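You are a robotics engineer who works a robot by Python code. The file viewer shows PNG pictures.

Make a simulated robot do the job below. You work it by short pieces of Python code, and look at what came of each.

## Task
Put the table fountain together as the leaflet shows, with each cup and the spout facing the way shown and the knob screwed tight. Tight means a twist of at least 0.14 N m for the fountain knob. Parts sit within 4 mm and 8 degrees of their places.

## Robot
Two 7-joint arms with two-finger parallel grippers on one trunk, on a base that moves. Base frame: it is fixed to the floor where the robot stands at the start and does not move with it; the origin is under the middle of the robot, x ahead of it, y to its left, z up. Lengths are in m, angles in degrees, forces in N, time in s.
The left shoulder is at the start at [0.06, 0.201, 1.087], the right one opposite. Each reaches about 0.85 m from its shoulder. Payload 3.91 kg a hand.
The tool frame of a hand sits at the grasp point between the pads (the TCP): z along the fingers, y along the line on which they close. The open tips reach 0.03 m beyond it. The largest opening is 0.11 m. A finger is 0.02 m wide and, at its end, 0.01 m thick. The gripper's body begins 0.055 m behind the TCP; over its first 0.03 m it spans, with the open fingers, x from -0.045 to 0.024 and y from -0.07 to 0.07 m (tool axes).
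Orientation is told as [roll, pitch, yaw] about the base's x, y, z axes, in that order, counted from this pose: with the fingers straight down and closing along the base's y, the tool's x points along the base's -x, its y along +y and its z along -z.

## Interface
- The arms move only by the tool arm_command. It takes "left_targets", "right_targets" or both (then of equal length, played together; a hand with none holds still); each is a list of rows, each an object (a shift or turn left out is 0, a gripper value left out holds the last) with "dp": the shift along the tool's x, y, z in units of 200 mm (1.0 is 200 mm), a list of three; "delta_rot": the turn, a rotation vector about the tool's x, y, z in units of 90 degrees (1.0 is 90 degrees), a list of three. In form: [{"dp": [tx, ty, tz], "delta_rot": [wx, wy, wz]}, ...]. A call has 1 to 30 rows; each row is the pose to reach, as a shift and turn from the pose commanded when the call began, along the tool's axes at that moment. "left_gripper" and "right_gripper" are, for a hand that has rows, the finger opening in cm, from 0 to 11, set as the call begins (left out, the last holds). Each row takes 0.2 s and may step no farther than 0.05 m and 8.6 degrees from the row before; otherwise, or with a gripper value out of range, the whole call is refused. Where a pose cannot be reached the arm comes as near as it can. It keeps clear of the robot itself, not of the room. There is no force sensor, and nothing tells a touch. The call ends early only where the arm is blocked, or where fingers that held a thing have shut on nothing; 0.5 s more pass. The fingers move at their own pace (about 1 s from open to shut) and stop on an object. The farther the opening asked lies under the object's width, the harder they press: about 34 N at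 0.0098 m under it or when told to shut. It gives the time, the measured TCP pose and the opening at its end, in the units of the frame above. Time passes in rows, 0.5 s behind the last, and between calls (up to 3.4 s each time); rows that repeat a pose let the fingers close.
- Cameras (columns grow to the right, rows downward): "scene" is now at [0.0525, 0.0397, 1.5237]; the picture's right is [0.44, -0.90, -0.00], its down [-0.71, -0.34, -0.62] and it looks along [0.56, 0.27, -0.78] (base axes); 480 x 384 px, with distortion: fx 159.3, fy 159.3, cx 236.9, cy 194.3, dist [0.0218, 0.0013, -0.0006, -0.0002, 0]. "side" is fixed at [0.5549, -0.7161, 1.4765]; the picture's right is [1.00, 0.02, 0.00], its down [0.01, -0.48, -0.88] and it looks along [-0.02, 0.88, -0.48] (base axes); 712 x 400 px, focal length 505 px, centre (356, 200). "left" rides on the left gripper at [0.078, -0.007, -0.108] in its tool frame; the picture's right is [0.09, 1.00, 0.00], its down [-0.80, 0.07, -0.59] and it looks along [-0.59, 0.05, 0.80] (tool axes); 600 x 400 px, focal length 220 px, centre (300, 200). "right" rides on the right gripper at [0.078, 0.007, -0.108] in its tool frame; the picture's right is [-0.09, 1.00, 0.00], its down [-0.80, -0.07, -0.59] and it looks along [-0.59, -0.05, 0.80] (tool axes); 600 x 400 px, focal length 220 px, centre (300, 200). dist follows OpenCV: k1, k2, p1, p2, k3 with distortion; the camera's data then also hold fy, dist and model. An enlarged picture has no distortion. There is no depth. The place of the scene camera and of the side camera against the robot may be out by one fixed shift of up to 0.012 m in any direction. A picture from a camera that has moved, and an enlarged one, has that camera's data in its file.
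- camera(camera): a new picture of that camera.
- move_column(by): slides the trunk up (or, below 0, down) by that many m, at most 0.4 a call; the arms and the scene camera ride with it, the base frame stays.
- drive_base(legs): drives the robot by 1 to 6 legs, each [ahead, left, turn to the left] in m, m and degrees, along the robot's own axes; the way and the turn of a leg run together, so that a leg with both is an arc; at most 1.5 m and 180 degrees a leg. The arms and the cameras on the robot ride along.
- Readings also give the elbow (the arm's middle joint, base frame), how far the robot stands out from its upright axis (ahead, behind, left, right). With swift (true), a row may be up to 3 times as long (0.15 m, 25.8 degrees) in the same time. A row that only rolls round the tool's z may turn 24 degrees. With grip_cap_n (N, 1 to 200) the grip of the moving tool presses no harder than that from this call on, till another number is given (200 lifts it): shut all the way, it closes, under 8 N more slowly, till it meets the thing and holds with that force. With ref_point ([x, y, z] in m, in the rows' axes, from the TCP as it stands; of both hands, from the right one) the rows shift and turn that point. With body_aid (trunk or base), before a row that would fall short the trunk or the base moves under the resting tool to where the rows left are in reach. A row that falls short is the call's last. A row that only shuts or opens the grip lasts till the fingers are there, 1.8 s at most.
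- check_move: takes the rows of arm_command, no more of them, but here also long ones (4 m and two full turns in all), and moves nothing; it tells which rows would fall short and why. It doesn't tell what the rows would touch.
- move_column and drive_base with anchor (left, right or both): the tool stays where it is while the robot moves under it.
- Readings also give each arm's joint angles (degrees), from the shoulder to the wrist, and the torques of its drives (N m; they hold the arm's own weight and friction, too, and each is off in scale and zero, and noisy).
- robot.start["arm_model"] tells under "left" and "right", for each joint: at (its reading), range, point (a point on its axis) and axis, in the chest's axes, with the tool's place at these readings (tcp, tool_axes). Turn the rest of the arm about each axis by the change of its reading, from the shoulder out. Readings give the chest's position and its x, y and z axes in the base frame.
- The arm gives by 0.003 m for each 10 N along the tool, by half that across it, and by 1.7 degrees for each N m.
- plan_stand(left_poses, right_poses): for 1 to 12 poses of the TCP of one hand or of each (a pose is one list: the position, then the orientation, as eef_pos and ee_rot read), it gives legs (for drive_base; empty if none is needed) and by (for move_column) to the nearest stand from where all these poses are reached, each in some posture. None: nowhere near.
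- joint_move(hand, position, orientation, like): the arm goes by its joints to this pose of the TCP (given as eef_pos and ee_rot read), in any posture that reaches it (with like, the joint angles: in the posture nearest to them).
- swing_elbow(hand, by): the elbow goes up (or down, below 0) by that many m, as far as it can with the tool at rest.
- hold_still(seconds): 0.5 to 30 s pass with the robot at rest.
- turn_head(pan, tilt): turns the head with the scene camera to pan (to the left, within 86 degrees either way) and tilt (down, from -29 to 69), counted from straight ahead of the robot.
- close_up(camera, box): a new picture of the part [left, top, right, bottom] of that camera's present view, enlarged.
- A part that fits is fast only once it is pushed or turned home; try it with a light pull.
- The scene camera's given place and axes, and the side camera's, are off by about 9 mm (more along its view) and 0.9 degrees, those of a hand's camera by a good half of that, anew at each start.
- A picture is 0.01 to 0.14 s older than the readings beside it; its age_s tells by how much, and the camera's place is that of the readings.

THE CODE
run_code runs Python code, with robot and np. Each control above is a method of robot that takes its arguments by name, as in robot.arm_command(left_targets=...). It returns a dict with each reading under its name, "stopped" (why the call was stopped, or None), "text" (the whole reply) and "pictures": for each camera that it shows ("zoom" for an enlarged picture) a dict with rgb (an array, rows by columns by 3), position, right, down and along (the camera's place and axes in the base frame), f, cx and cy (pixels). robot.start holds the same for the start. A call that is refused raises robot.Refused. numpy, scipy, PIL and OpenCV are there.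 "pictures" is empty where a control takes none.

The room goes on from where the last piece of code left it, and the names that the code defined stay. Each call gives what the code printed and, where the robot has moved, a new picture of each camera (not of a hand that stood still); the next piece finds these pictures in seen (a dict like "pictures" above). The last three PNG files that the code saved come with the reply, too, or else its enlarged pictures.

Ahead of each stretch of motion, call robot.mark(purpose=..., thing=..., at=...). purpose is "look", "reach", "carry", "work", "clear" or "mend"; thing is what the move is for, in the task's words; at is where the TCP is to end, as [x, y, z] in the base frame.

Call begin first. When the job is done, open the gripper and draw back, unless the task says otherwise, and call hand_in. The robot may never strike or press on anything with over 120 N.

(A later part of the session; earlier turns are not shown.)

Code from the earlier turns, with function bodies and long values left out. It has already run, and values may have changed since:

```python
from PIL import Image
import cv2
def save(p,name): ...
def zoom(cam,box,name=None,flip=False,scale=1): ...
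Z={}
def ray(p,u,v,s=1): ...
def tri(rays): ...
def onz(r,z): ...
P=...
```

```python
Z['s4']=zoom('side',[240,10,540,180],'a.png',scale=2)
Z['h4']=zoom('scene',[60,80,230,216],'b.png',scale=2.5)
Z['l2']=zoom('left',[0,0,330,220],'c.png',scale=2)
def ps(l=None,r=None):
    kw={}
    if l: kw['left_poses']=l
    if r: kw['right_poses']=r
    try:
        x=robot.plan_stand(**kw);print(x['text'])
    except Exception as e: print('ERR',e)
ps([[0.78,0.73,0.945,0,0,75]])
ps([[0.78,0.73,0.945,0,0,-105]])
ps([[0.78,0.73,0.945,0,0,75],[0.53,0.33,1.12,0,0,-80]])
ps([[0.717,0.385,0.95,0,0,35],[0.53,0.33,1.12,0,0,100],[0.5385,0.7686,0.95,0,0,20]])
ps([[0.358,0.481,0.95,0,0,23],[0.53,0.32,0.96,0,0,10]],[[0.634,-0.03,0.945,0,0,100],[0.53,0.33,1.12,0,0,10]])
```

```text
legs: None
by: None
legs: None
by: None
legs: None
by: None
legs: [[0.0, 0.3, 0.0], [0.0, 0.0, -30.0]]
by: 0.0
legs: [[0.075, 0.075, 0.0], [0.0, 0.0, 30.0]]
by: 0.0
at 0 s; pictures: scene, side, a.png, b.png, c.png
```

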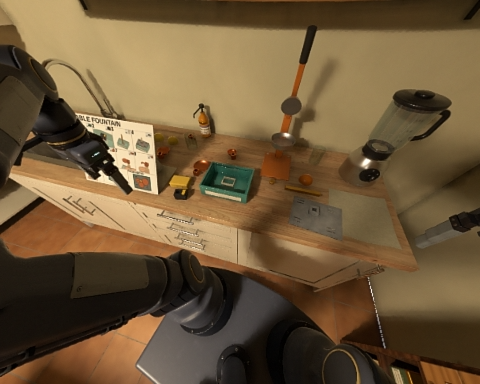

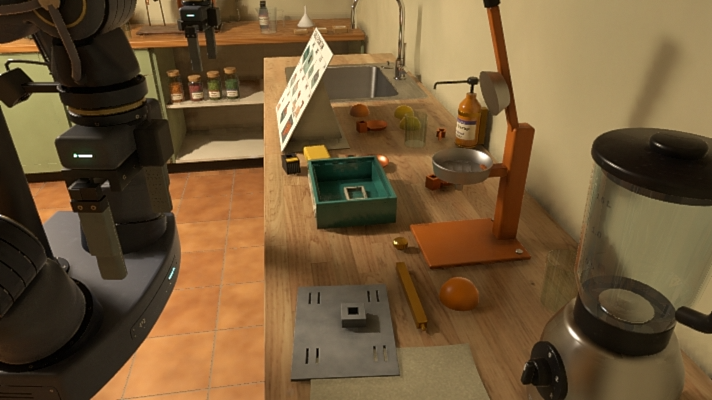

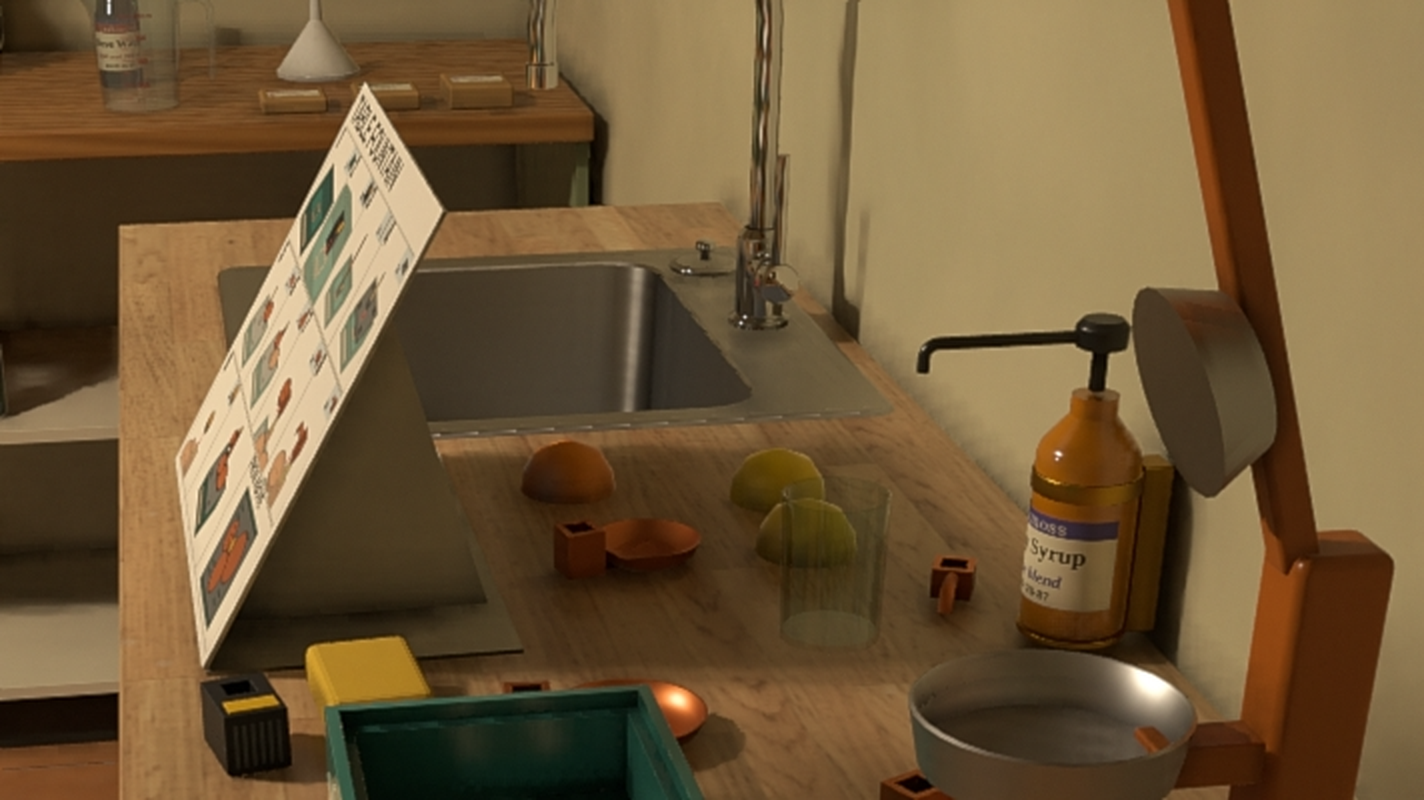

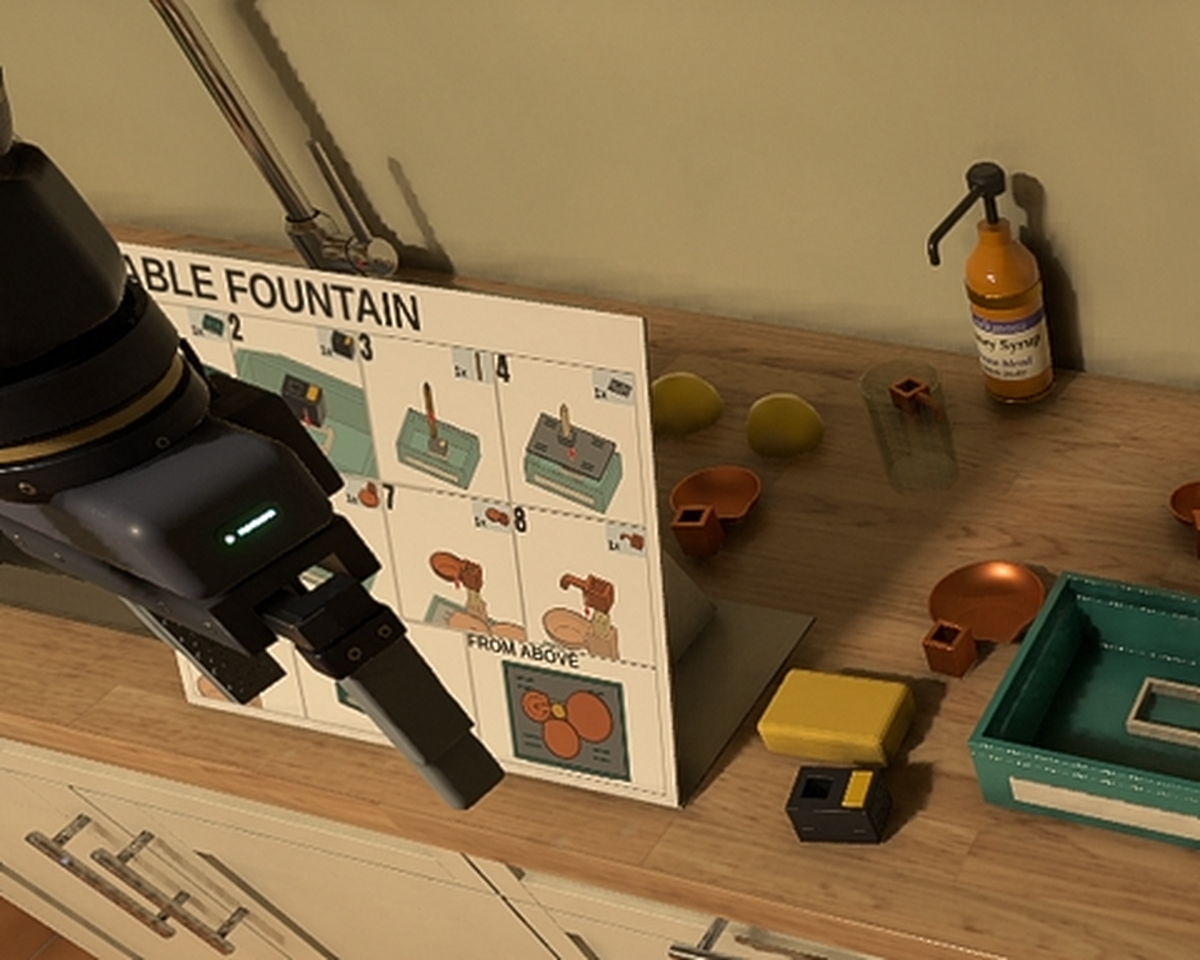

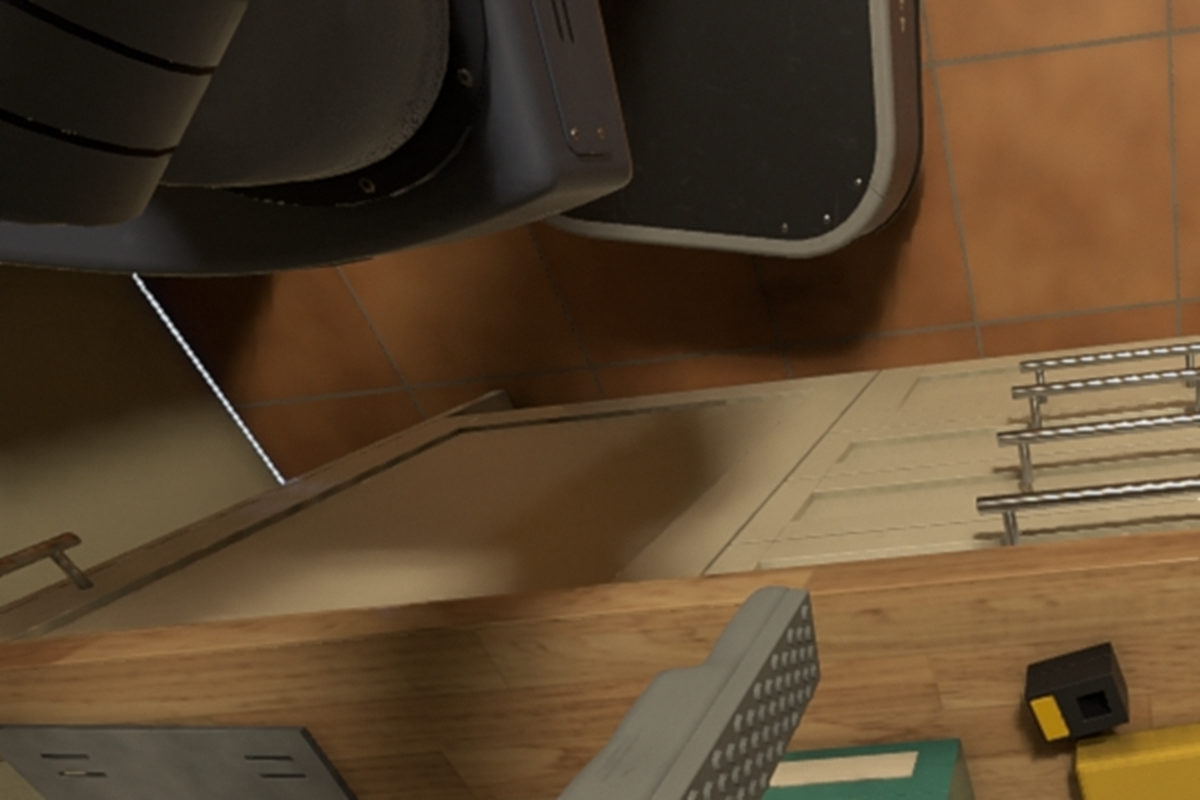

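```python
Q={
'leaf_TR':[('s4',445,211,2),('h4',643,316,2.5)],
'leaf_BR':[('s4',205,667,2),('h4',680,807,2.5)],
'leaf_BL':[('s4',176,457,2),('h4',188,703,2.5)],
'leaf_foot':[('s4',523,651,2),('h4',814,617,2.5)],
'noz':[('s4',923,372,2),('h4',935,263,2.5)],
'bot_top':[('s4',1102,320,2),('h4',986,171,2.5)],
'lem1':[('s4',806,520,2),('h4',784,418,2.5)],
'lem2':[('s4',776,468,2),('h4',684,396,2.5)],
'sponge_BL':[('s1',495,177,2),('h1',117,388,2.5)],
'sponge_FL':[('s1',365,190,2),('h1',60,478,2.5)],
}
a=np.radians(10.4);N=np.array([np.cos(a),np.sin(a),0]);T=np.array([-np.sin(a),np.cos(a),0])
nt=lambda x:np.array([x@N,x@T,x[2]])
for k,v in Q.items():
    x,e=tri([ray(Z[a],u,w,s) for a,u,w,s in v]);print(k,x,nt(x),np.round(e,4))
print('edge')
for a_,u,v,s in [('s4',120,300,2),('s4',121,780,2),('s2',86,10,2),('s2',87,790,2),('h1',0,782,2.5),('h1',720,958,2.5),('l2',0,668,2),('l2',1190,553,2)]:
    print(a_,nt(onz(ray(Z[a_],u,v,s),0.91)))
print('base')
for zz in (0.15,0.25,0.35):
    print(zz,[onz(ray(Z['l2'],u,v,2),zz)[:2] for u,v in [(600,228),(790,250),(870,215),(888,100),(888,10)]])
    pr=robot.start['pictures']['right']
    print(zz,[onz(ray(pr,u,v),zz)[:2] for u,v in [(317,2),(330,22),(350,24),(405,17),(420,8)]])
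print('chest')
for zz in (0.85,0.9):
    print(zz,[onz(ray(Z['l2'],u,v,2),zz)[:2] for u,v in [(632,180),(400,250),(200,277),(10,265)]])
Z['s5']=zoom('side',[400,0,712,290],'a.png',scale=2)
Z['h5']=zoom('scene',[230,15,440,190],'b.png',scale=2.5)
Z['s6']=zoom('side',[0,0,400,300],'c.png',scale=2)
```

```text
leaf_TR [0.465  0.6194 1.18  ] [0.5692 0.5253 1.18  ] [0.0068 0.0068]
leaf_BR [0.3171 0.5901 0.9135] [0.4184 0.5231 0.9135] [0.0033 0.0033]
leaf_BL [0.2346 0.9864 0.9119] [0.4088 0.9279 0.9119] [0.0038 0.0038]
leaf_foot [0.507  0.6286 0.9122] [0.6122 0.5268 0.9122] [0.006 0.006]
noz [0.737  0.6317 1.0879] [0.8389 0.4882 1.0879] [0.007 0.007]
bot_top [0.8388 0.6468 1.1148] [0.9418 0.4847 1.1148] [0.007 0.007]
lem1 [0.6889 0.8005 0.9353] [0.8221 0.663  0.9353] [0.0051 0.0051]
lem2 [0.6749 0.9036 0.9368] [0.8269 0.7669 0.9368] [0.0054 0.0054]
sponge_BL [0.4364 0.5809 0.9393] [0.5341 0.4926 0.9393] [0.005 0.005]
sponge_FL [0.3866 0.5678 0.9392] [0.4828 0.4887 0.9392] [0.0058 0.0058]
edge
s4 [0.3646 1.3809 0.91  ]
s4 [0.3665 0.3774 0.91  ]
s2 [0.3676 0.1066 0.91  ]
s2 [ 0.368  -0.3016  0.91  ]
h1 [0.3704 0.4598 0.91  ]
h1 [0.3714 0.1825 0.91  ]
l2 [ 0.3703 -0.2519  0.91  ]
l2 [0.3634 0.466  0.91  ]
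base
0.15 [array([ 0.2388, -0.1475]), array([0.2422, 0.085 ]), array([0.1957, 0.1884]), array([0.081 , 0.2176]), array([0.0027, 0.2224])]
0.15 [array([ 0.1416, -0.2097]), array([ 0.2087, -0.1583]), array([ 0.2226, -0.0749]), array([0.2197, 0.1502]), array([0.1964, 0.2053])]
0.25 [array([ 0.2265, -0.0961]), array([0.2296, 0.1165]), array([0.1871, 0.2111]), array([0.0822, 0.2378]), array([0.0106, 0.2422])]
0.25 [array([ 0.1508, -0.2162]), array([ 0.2122, -0.1692]), array([ 0.2249, -0.0928]), array([0.2223, 0.1132]), array([0.2009, 0.1636])]
0.35 [array([ 0.2142, -0.0447]), array([0.217, 0.148]), array([0.1785, 0.2338]), array([0.0833, 0.258 ]), array([0.0184, 0.262 ])]
0.35 [array([ 0.1599, -0.2227]), array([ 0.2156, -0.18  ]), array([ 0.2272, -0.1107]), array([0.2248, 0.0762]), array([0.2054, 0.1219])]
chest
0.85 [array([0.131 , 0.2331]), array([0.1714, 0.1084]), array([0.1929, 0.0003]), array([ 0.1957, -0.0937])]
0.9 [array([0.1272, 0.2566]), array([0.1632, 0.1451]), array([0.1825, 0.0485]), array([ 0.185 , -0.0355])]
at 0 s; pictures: a.png, b.png, c.png
```

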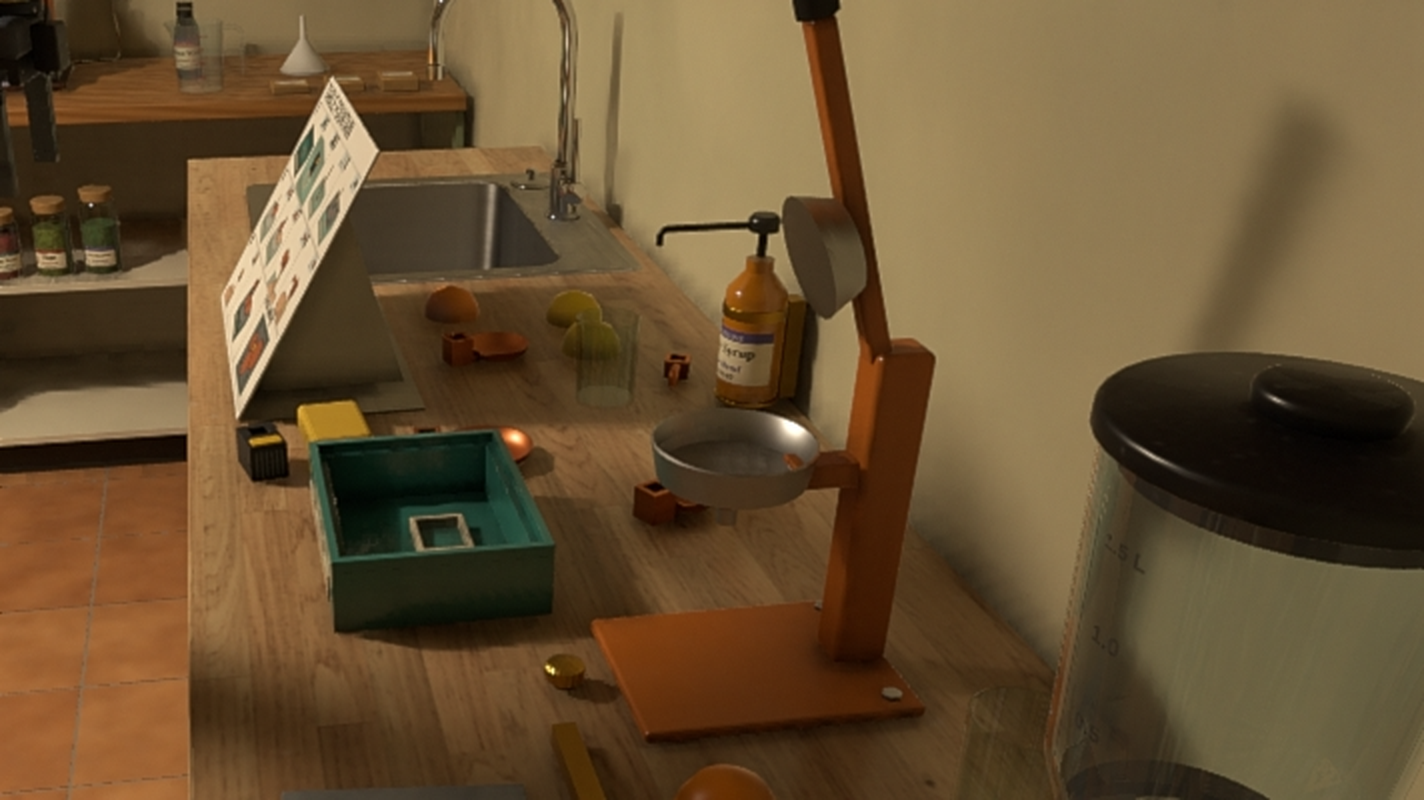

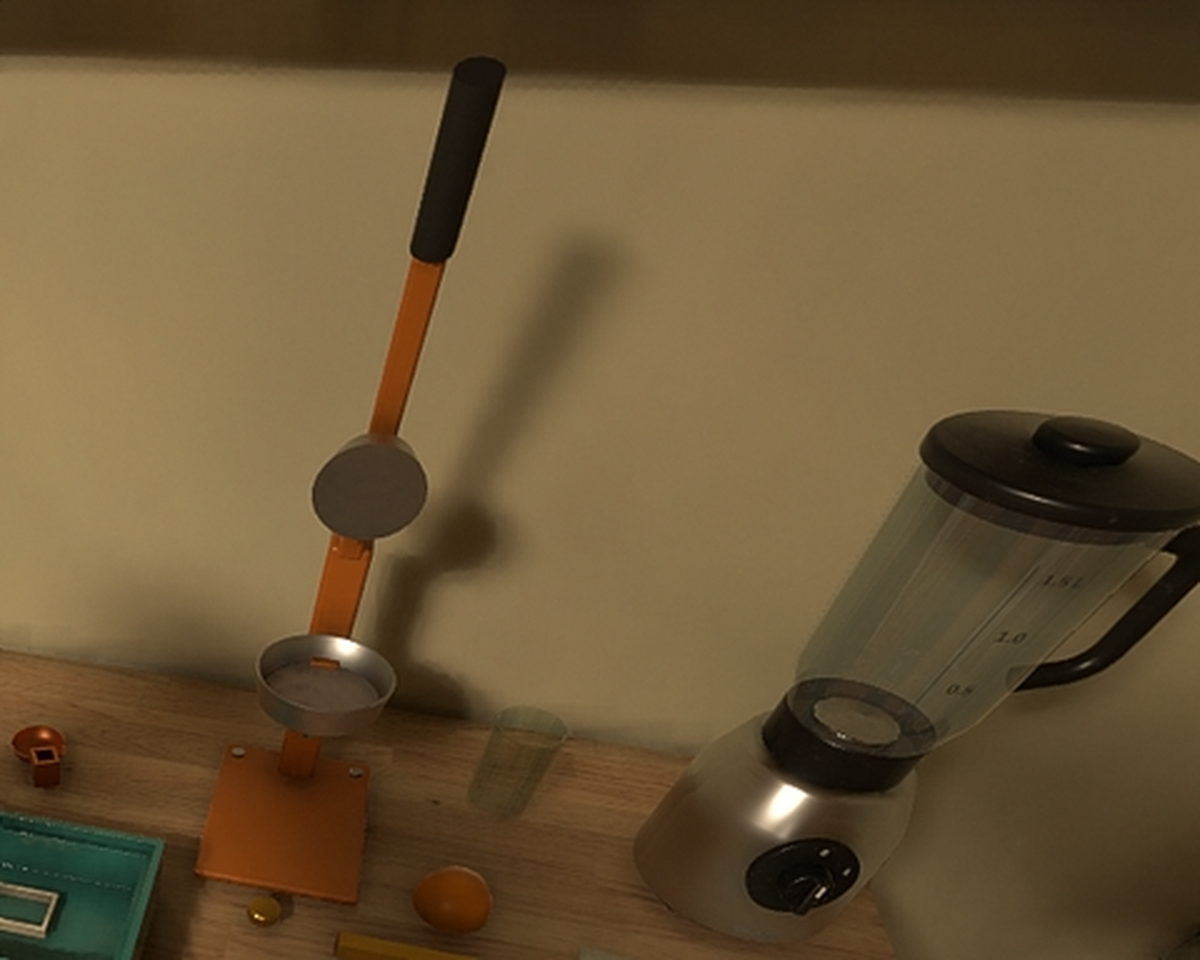

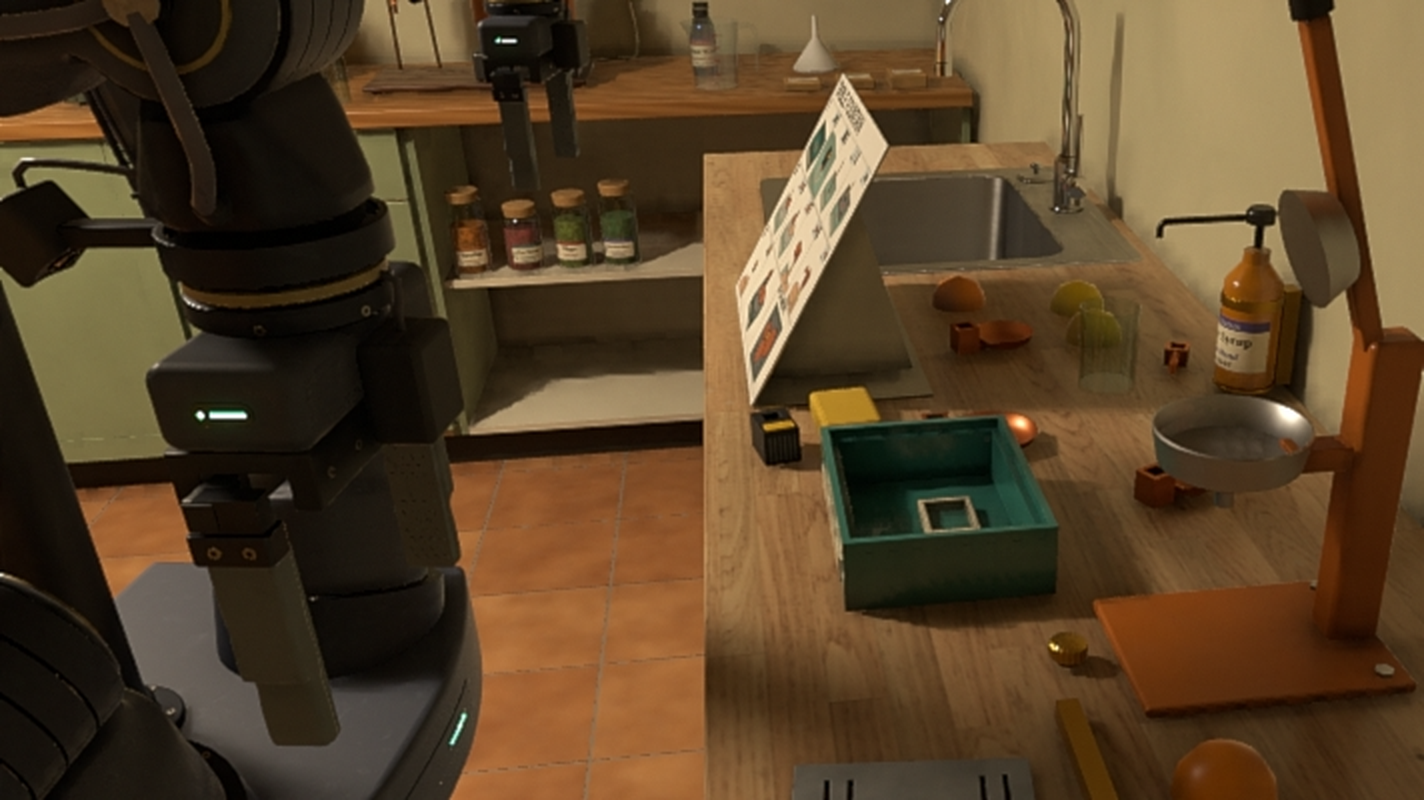

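```python
Z['lf']=zoom('left',[120,130,510,390],'a.png',scale=2.5)
Z['rf']=zoom('right',[100,130,490,390],'b.png',scale=2.5)
ims=[]
for nm,cam,box in [('lfa','left',[160,145,260,212]),('lfb','left',[350,155,450,222]),('rfa','right',[155,155,255,222]),('rfb','right',[345,140,445,207])]:
    Z[nm]=zoom(cam,box);ims.append(Z[nm]['rgb']);print(Z[nm]['position'],Z[nm]['f'],Z[nm]['cx'],Z[nm]['cy'])
Image.fromarray(np.vstack([np.hstack(ims[:2]),np.hstack(ims[2:])])).save('c.png')
r=robot.camera(camera='left');print(r['text'])
```

```text
[0.0949 0.4541 1.3208] 1314.9 837.3 328.4
[0.0949 0.4541 1.3208] 1314.9 -297.0 268.7
[ 0.2495 -0.2867  1.3304] 1314.9 867.2 268.7
[ 0.2495 -0.2867  1.3304] 1314.9 -267.2 358.2
taken
at 0 s; pictures: a.png, b.png, c.png
```

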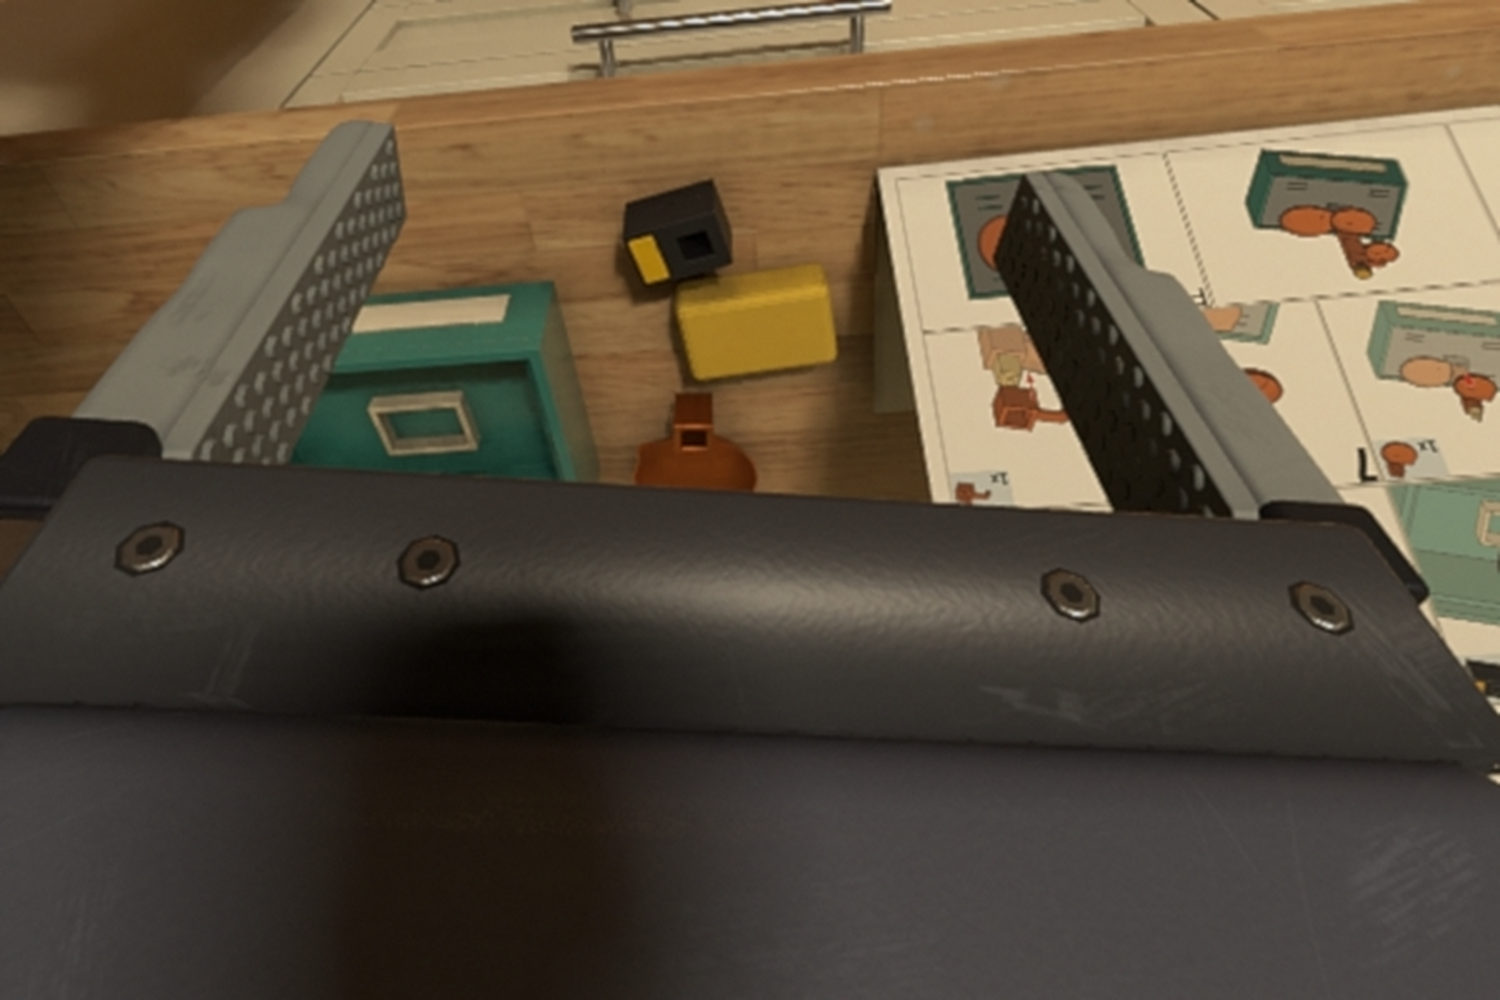

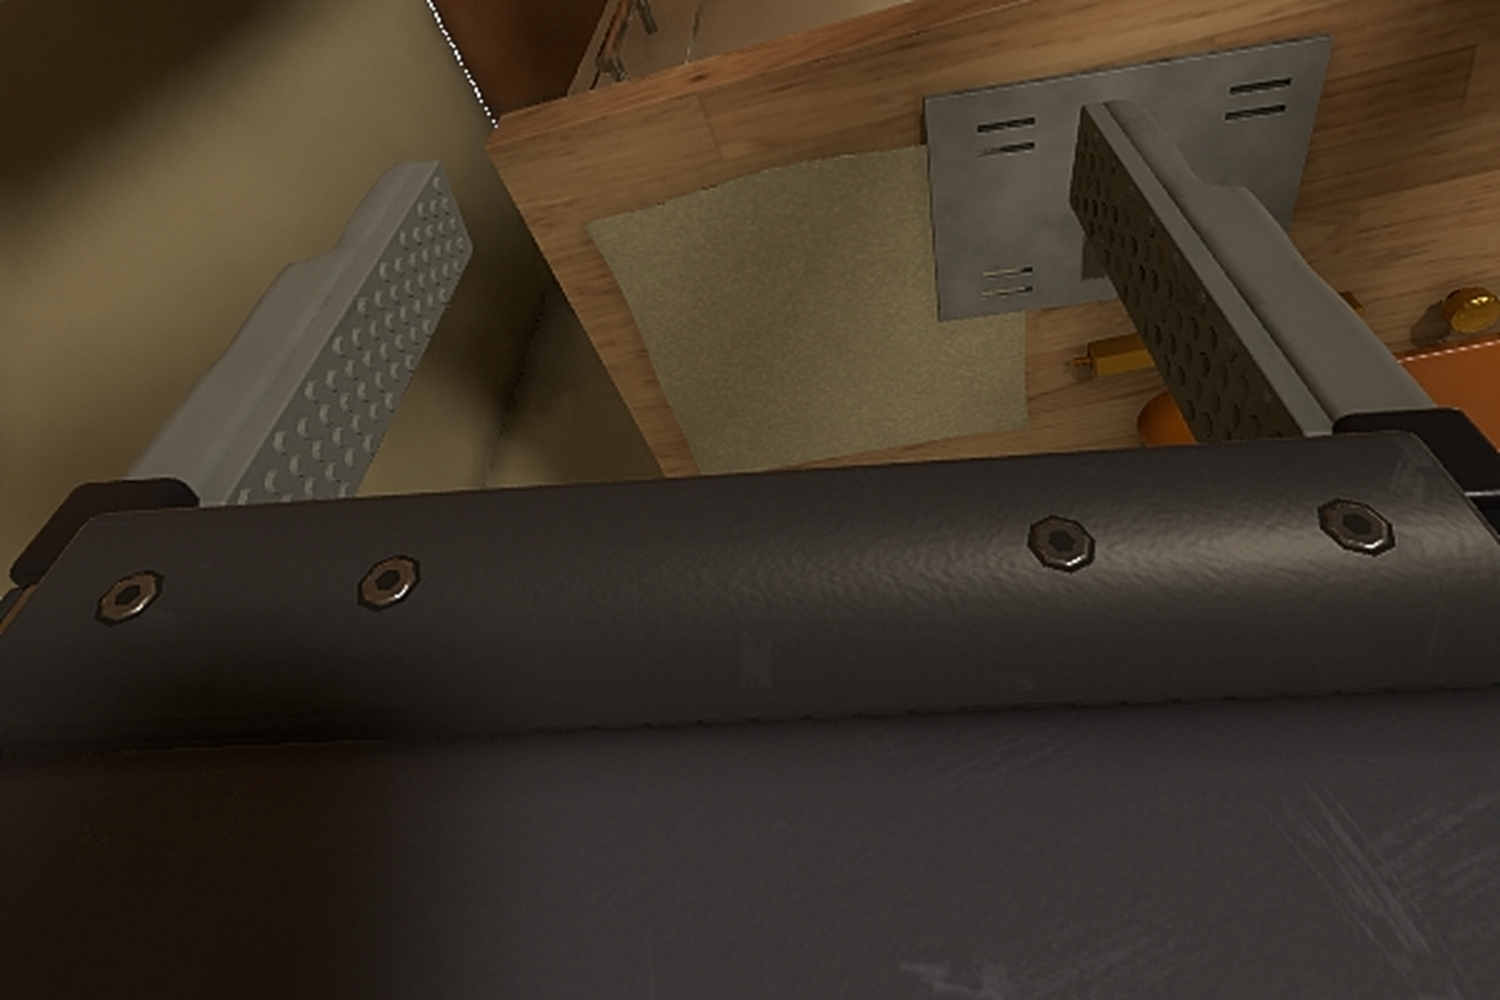

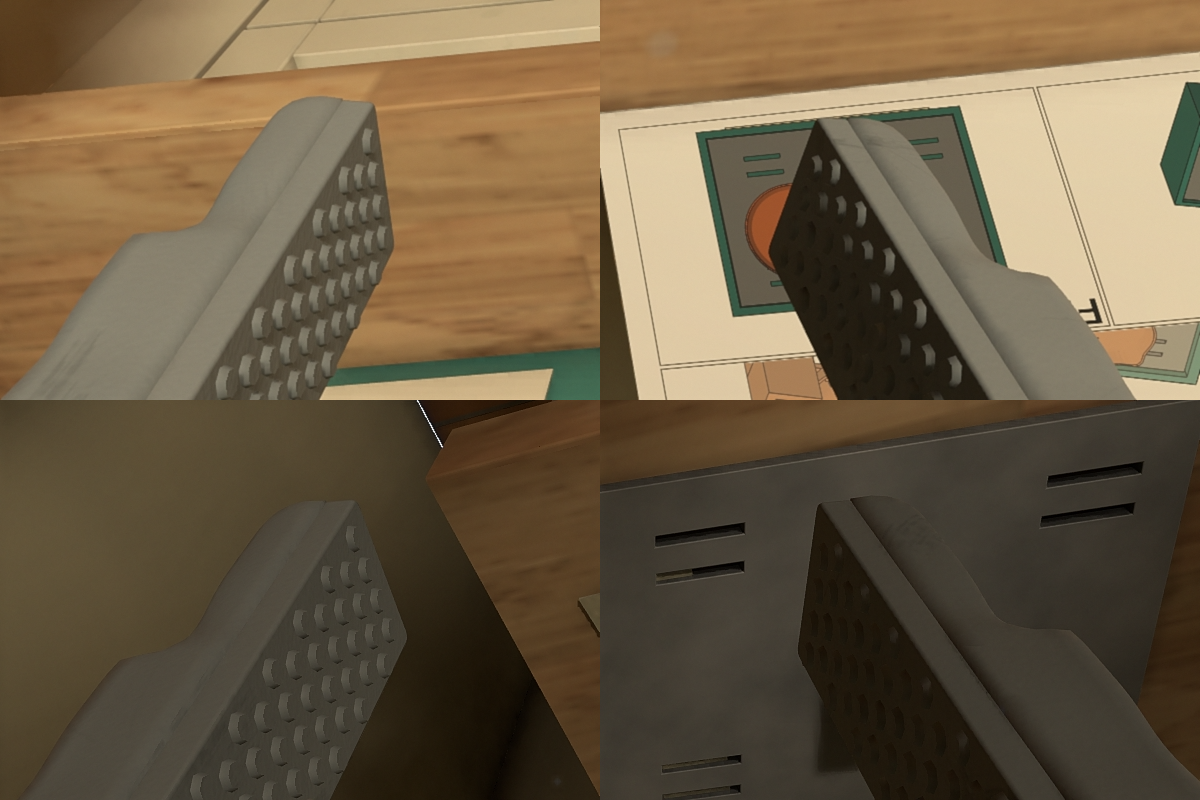

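```python
from scipy.spatial.transform import Rotation as Ro
from scipy.optimize import least_squares
def Rz(d): return Ro.from_euler('z',d,degrees=True).as_matrix()
def Ry(d): return Ro.from_euler('y',d,degrees=True).as_matrix()
def Rx(d): return Ro.from_euler('x',d,degrees=True).as_matrix()
R0=np.diag([-1.,1,-1])
def rpy2R(r): return Ro.from_euler('xyz',r,degrees=True).as_matrix()@R0
def R2rpy(R): return Ro.from_matrix(R@R0.T).as_euler('xyz',degrees=True)
def camR(p):
    U,_,V=np.linalg.svd(np.array([p['right'],p['down'],p['along']]).T);return U@V
pp=np.radians(36.4)
_M=np.array([[0,1,0],[-np.cos(pp),0,-np.sin(pp)],[-np.sin(pp),0,np.cos(pp)]]).T
MOUNT={'left':(Rz(-5)@np.array([0.078,0,-0.108]),Rz(-5)@_M),'right':(Rz(5)@np.array([0.078,0,-0.108]),Rz(5)@_M)}
for h in MOUNT: print(Ro.from_matrix((rpy2R(robot.start[h+'_ee_rot'])@MOUNT[h][1]).T@camR(robot.start['pictures'][h])).as_rotvec(degrees=True))
PAR={}  # name -> [value, prior mean, sigma]
def par(n,v,s):
    v=np.atleast_1d(np.array(v,float));PAR[n]=[v.copy(),v.copy(),np.ones_like(v)*np.array(s,float)]
for c in('left','right'): par('m_'+c,np.zeros(6),[.003,.003,.004,.006,.006,.006])
for c in('scene','side'): par('m_'+c,np.zeros(6),[.009,.009,.012,.012,.012,.012])
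SH={} # shot -> (list of correction params, intool?)
for k in Z:
    c={'s':'side','h':'scene','l':'left','r':'right'}[k[0]]
    SH[k]=(c,['m_'+c]+(['n_'+c+'0'] if c in('left','right') else []))
par('n_left0',np.zeros(6),[.0007]*3+[.001]*3);par('n_right0',np.zeros(6),[.0007]*3+[.001]*3)
def rod(w): return cv2.Rodrigues(np.asarray(w,float))[0]
_cr={}
def campose(k,V,tool=False):
    c,ps_=SH[k]
    if tool: o,R=MOUNT[c];d=V[ps_[0]]
    else:
        if k not in _cr:_cr[k]=camR(Z[k])
        o,R=Z[k]['position'],_cr[k];d=sum(V[n] for n in ps_)
    return o+R@d[:3],R@rod(d[3:])
def cur(): return {n:v[0] for n,v in PAR.items()}
def proj(k,X,V=None,tool=False):
    o,R=campose(k,V or cur(),tool);q=(np.asarray(X)-o)@R;p=Z[k]
    return np.stack([p['cx']+p['f']*q[...,0]/q[...,2],p['cy']+p['f']*q[...,1]/q[...,2]],-1)
def cray(k,u,v,s=1,tool=False):
    o,R=campose(k,cur(),tool);p=Z[k];d=R@np.array([(u/s-p['cx'])/p['f'],(v/s-p['cy'])/p['f'],1]);return o,d/np.linalg.norm(d)
OBS=[] # (shot,u,v,label,tool,sigma)
PT={}
def ob(k,s,d,tool=False,sg=1.0):
    for l,(u,v) in d.items(): OBS.append((k,u/s,v/s,l,tool,sg))
def solve(show=2.5,free=None):
    names=[n for n in PAR if free is None or n in free];idx={};i=0
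    for n in names: idx[n]=slice(i,i+len(PAR[n][0]));i+=len(PAR[n][0])
    x0=np.concatenate([PAR[n][0] for n in names]);mu=np.concatenate([PAR[n][1] for n in names]);sg=np.concatenate([PAR[n][2] for n in names])
    def f(x):
        V=cur();V.update({n:x[idx[n]] for n in names});cp={};pc={};r=[]
        for k,u,v,l,tool,s in OBS:
            if (k,tool) not in cp: cp[k,tool]=campose(k,V,tool)
            if l not in pc: pc[l]=PT[l](V)
            o,R=cp[k,tool];q=(pc[l]-o)@R;p=Z[k]
            r+=[(p['cx']+p['f']*q[0]/q[2]-u)/s,(p['cy']+p['f']*q[1]/q[2]-v)/s]
        return np.concatenate([r,(x-mu)/sg])
    s=least_squares(f,x0,x_scale=np.minimum(sg,0.01+np.abs(x0)*0.02),loss='soft_l1',f_scale=2.0,max_nfev=25)
    sd=np.sqrt(np.diag(np.linalg.inv(s.jac.T@s.jac)))
    global SD;SD={n:sd[idx[n]] for n in names}
    for n in names: PAR[n][0]=s.x[idx[n]].copy()
    r=s.fun[:2*len(OBS)].reshape(-1,2);print('rms',np.sqrt((r**2).mean()))
    for o,e in zip(OBS,r):
        if np.linalg.norm(e)>show: print('  ',o[0],o[3],e.round(1))
def pr(*ns):
    for n in ns: print(n,PAR[n][0],'+-',SD.get(n))
par('zc',0.91,0.05)
def loc(pose,x,y,z):
    c,s=np.cos(np.radians(pose[2])),np.sin(np.radians(pose[2]));return np.array([pose[0]+c*x-s*y,pose[1]+s*x+c*y,z])
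CN={'FL':(-1,1),'FR':(-1,-1),'BR':(1,-1),'BL':(1,1)}
def box(name,pose,dims,dimname=None):
    par(name,pose,[.05,.05,20]);dn=dimname or name+'_d'
    if dn not in PAR: par(dn,dims,.02)
    for c,(i,j) in CN.items():
        PT[f'{name}_{c}']=lambda V,i=i,j=j:loc(V[name],i*V[dn][0]/2,j*V[dn][1]/2,V['zc'][0]+V[dn][2])
        PT[f'{name}_b{c}']=lambda V,i=i,j=j:loc(V[name],i*V[dn][0]/2,j*V[dn][1]/2,V['zc'][0])
def free(l,x): par('p_'+l,x,.1);PT[l]=lambda V:V['p_'+l]
box('bas',[.5166,.3115,10.4],[.17,.225,.062]);box('pump',[.358,.481,23.5],[.035,.053,.035])
box('cupL',[.513,.501,5],[.026,.026,.03]);box('cupM',[.5385,.7686,20],[.026,.026,.03]);box('cupS',[.717,.385,35],[.026,.026,.03]);box('spout',[.78,.73,-15],[.026,.026,.02])
par('fr',[.015,0,.045,.062,.02],.02)
for c,(i,j) in CN.items(): PT['fr_'+c]=lambda V,i=i,j=j:loc(V['bas'],V['fr'][0]+i*V['fr'][2]/2,V['fr'][1]+j*V['fr'][3]/2,V['zc'][0]+V['fr'][4])
ren={'bas_top_FL':'bas_FL','bas_top_FR':'bas_FR','bas_top_BR':'bas_BR','bas_top_BL':'bas_BL','bas_bot_FR':'bas_bFR'}
for k,v in list(P.items())+list(Q.items()):
    if k in('knob','cupL','cupM','cupS','spout','glass_top','glass_bot','lem1','lem2','sponge_BL','sponge_FL','bot_top'): continue
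    l=ren.get(k,k)
    if l not in PT: free(l,tri([ray(Z[a],u,w,s) for a,u,w,s in v])[0])
    for a,u,w,s in v: ob(a,s,{l:(u,w)})
ob('l1',2,{'bas_FL':(583,444),'bas_bFL':(611,313),'fr_FL':(434,541),'fr_FR':(261,555),'fr_BR':(301,642),'fr_BL':(466,630),'pump_FL':(915,183),'pump_BL':(949,279),'pump_FR':(739,232),'pump_bFL':(911,120),'pump_bFR':(746,166),
 'cupL_bFL':(911,525),'cupL_bFR':(838,526),'cupL_FL':(913,585),'cupL_FR':(837,586),'cupL_BL':(914,636),'cupL_BR':(839,637)})
ob('r1',2,{'cov_FL':(771,93),'cov_FR':(90,198),'cov_BR':(114,568),'ris_RF':(371,628),'ris_RB':(376,658)})
ob('r2',2,{'bas_FR':(1094,195),'bas_BR':(891,602),'bas_bFR':(909,120),'bas_bBR':(757,503),'fr_FR':(1145,286),'fr_BR':(1089,388),'cupS_FL':(1137,658),'cupS_FR':(1062,686),'cupS_BR':(1069,718),'cupS_BL':(1142,690),'cupS_bFL':(1066,613),'cupS_bFR':(997,640)})
ob('h1',2.5,{'bas_bFL':(457,624),'fr_FR':(860,511),'fr_BR':(891,430),'pump_bFL':(130,694),'cupL_FL':(345,340),'cupL_FR':(403,352),'cupL_BR':(433,311),'cupL_BL':(376,299),'cupL_bFR':(415,403),'cupS_FL':(833,139),'cupS_FR':(894,133),'cupS_BR':(884,98),'cupS_BL':(826,103)})
ob('s1',2,{'bas_bBR':(997,713)})
ob('s3',2,{'cupS_FL':(879,650),'cupS_FR':(935,680),'cupS_bFR':(930,767),'cupS_bFL':(874,736),'cupM_FL':(323,210),'cupM_FR':(350,231),'cupM_BR':(411,223),'cupM_BL':(383,203),'cupM_bFR':(351,305),'spout_FL':(972,265),'spout_FR':(966,288),'spout_BR':(1038,291),'spout_BL':(1042,267),'spout_bBR':(1031,342)})
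ob('h3',2.5,{'cupM_FL':(86,480),'cupM_FR':(146,479),'cupM_BR':(162,443),'cupM_BL':(103,444),'cupM_bFR':(166,533),'spout_FL':(475,231),'spout_FR':(510,250),'spout_BR':(547,231),'spout_BL':(513,214)})
# gripper's own features, in the tool frame
par('tip',[.0098,.0555,.03],[.001,.0005,.0005]);par('scr',[.024,-.06,.025,.045],[.002,.005,.02,.02])
for sx,a in((1,'p'),(-1,'m')):
    for sy,b in((1,'p'),(-1,'m')): PT['tip'+a+b]=lambda V,sx=sx,sy=sy:V['tip']*[sx,sy,1]
for i,(j,sy) in enumerate([(3,-1),(2,-1),(2,1),(3,1)]): PT['scr%d'%i]=lambda V,j=j,sy=sy:np.array([V['scr'][0],sy*V['scr'][j],V['scr'][1]])
ob('lfa',1,{'tippm':(375,102),'tipmm':(394,246)},True,2);ob('lfb',1,{'tippp':(218,118),'tipmp':(168,251)},True,2)
ob('rfa',1,{'tippm':(356,100),'tipmm':(407,238)},True,2);ob('rfb',1,{'tippp':(218,103),'tipmp':(198,253)},True,2)
ob('lf',2.5,{'scr0':(150,548),'scr1':(429,561),'scr2':(1071,594),'scr3':(1321,607)},True)
ob('rf',2.5,{'scr0':(129,597),'scr1':(389,582),'scr2':(1061,543),'scr3':(1356,527)},True)
solve();pr('m_left','m_right','m_scene','m_side','tip','scr','zc','bas','bas_d','fr','pump','pump_d','cupL','cupL_d','cupM','cupM_d','cupS','cupS_d','spout','spout_d')
for n in PAR:
    if n[:2]=='p_':print(n,PAR[n][0])
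```

```text
[ 0.0166 -0.0332 -0.0064]
[-0.1262  0.037   0.0606]
rms 0.40288165908102636
m_left [-0.0029 -0.0062  0.0017 -0.0062 -0.002   0.0004] +- [0.0004 0.0005 0.0014 0.0026 0.0022 0.0014]
m_right [ 0.0023 -0.0038  0.0047 -0.0044 -0.0045  0.007 ] +- [0.0003 0.0005 0.0014 0.0024 0.0017 0.0013]
m_scene [ 0.0042  0.0088  0.0151 -0.0026  0.003  -0.0012] +- [0.0025 0.0019 0.0018 0.0026 0.0031 0.0015]
m_side [ 0.0019  0.0011 -0.0011 -0.0019 -0.003   0.0005] +- [0.0024 0.0022 0.0029 0.0016 0.0019 0.0017]
tip [0.0096 0.0559 0.0298] +- [0.0001 0.0005 0.0005]
scr [ 0.023  -0.0643  0.0253  0.0461] +- [0.001  0.0011 0.0005 0.0009]
zc [0.91] +- [0.002]
bas [ 0.5126  0.3015 10.6931] +- [0.0016 0.001  0.1264]
bas_d [0.1692 0.2188 0.0612] +- [0.0006 0.0007 0.0004]
fr [0.0159 0.004  0.0444 0.0607 0.0182] +- [0.0004 0.0004 0.0006 0.0005 0.0005]
pump [ 0.3554  0.4652 23.3338] +- [0.0015 0.0011 0.4401]
pump_d [0.0346 0.0513 0.035 ] +- [0.0005 0.0005 0.0005]
cupL [0.5096 0.4871 6.5648] +- [0.0019 0.0013 0.9255]
cupL_d [0.0258 0.0259 0.0285] +- [0.0008 0.0005 0.0007]
cupM [ 0.5337  0.7467 25.2174] +- [0.002  0.0021 1.4573]
cupM_d [0.0252 0.0259 0.0291] +- [0.0008 0.001  0.0006]
cupS [ 0.7118  0.375  36.3209] +- [0.0022 0.0014 0.9175]
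cupS_d [0.0259 0.0254 0.0291] +- [0.0011 0.0004 0.0004]
spout [  0.7724   0.7127 -11.2894] +- [0.0025 0.0023 1.295 ]
spout_d [0.0257 0.0255 0.0196] +- [0.0006 0.0013 0.0007]
p_cov_FL [ 0.4353 -0.0191  0.915 ]
p_cov_BL [ 0.5885 -0.0073  0.9147]
p_cov_BR [ 0.604  -0.2111  0.9156]
p_cov_FR [ 0.4509 -0.2221  0.9148]
p_boss_FL [ 0.5144 -0.0816  0.9325]
p_boss_BL [ 0.5519 -0.0794  0.9326]
p_boss_BR [ 0.5546 -0.1168  0.9336]
p_boss_FR [ 0.5173 -0.1193  0.933 ]
p_ris_LF [0.6084 0.0446 0.9242]
p_ris_LB [0.6243 0.0473 0.9243]
p_ris_RF [ 0.637  -0.1134  0.9244]
p_ris_RB [ 0.652  -0.1103  0.9249]
p_leaf_TR [0.4617 0.6023 1.1743]
p_leaf_BR [0.3156 0.5694 0.9155]
p_leaf_BL [0.2352 0.9488 0.9163]
p_leaf_foot [0.5023 0.6103 0.9109]
p_noz [0.7311 0.6172 1.0816]
at 0 s; pictures: none, as the robot has not moved
```

```python
STAND=0
def shot(k,cam,box,extra=None):
    Z[k]=zoom(cam,box);_cr.pop(k,None)
    ps_=['m_'+cam]
    if cam in('left','right'):
        n='n_%s%d'%(cam,MOVEN[cam])
        if n not in PAR: par(n,np.zeros(6),[.0007]*3+[.001]*3)
        ps_.append(n)
    if cam=='scene' and STAND>0:
        n='n_scene%d'%STAND
        if n not in PAR: par(n,np.zeros(6),[.004]*3+[.004]*3)
        ps_.append(n)
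    SH[k]=(cam,ps_);return Z[k]
MOVEN={'left':0,'right':0}
SZ={'scene':(480,384),'side':(712,400),'left':(600,400),'right':(600,400)}
def look(k,cam,X,mag=6,name=None,scale=2):
    p=robot.camera(camera=cam)['pictures'][cam]
    d=PAR['m_'+cam][0];R=camR(p);o=p['position']+R@d[:3];R=R@rod(d[3:]);q=(np.array(X)-o)@R
    a,b=q[0]/q[2],q[1]/q[2]
    if cam=='scene':
        r2=a*a+b*b;g=1+.0218*r2+.0013*r2*r2;a*=g;b*=g
    u,v=p['cx']+p['f']*a,p['cy']+p['f']*b;W,H=SZ[cam];w,h=W/mag/2,H/mag/2
    u=np.clip(u,w,W-w);v=np.clip(v,h,H-h)
    z=shot(k,cam,[int(round(x)) for x in(u-w,v-h,u+w,v+h)])
    if name: show(k,name,scale)
    return z
def show(k,name,scale=2,lines=None,gamma=0.8,tool=False):
    im=(255*(Z[k]['rgb']/255.)**gamma).astype(np.uint8)
    im=np.array(Image.fromarray(im).resize((int(im.shape[1]*scale),int(im.shape[0]*scale)),Image.LANCZOS))
    for L in lines or []:
        q=proj(k,np.array(L),tool=tool)*scale-0.5
        if np.abs(q).max()<1e4: cv2.polylines(im,[np.round(q*16).astype(np.int32)],True,(0,255,255),1,cv2.LINE_AA,4)
    Image.fromarray(im).save(name)
look('s7','side',[.595,-.09,.925],6,'a.png')
look('s8','side',[.62,.085,.925],6,'b.png')
look('l3','left',[.355,.465,.935],6,'c.png')
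e=np.array([onz(cray(a_,u,v,s),0.91) for a_,u,v,s in [('s4',120,300,2),('s4',121,780,2),('s2',86,10,2),('s2',87,790,2),('h1',0,782,2.5),('h1',720,958,2.5),('l2',0,668,2),('l2',1190,553,2)]])
c=np.polyfit(e[:,1],e[:,0],1);print(c,np.degrees(np.arctan(-c[0])),e[:,0]-np.polyval(c,e[:,1]))
```

```text
[-0.1881  0.3718] 10.65256811356991 [ 0.001   0.0007  0.0012  0.0007 -0.      0.     -0.0001 -0.0035]
at 0 s; pictures: a.png, b.png, c.png
```

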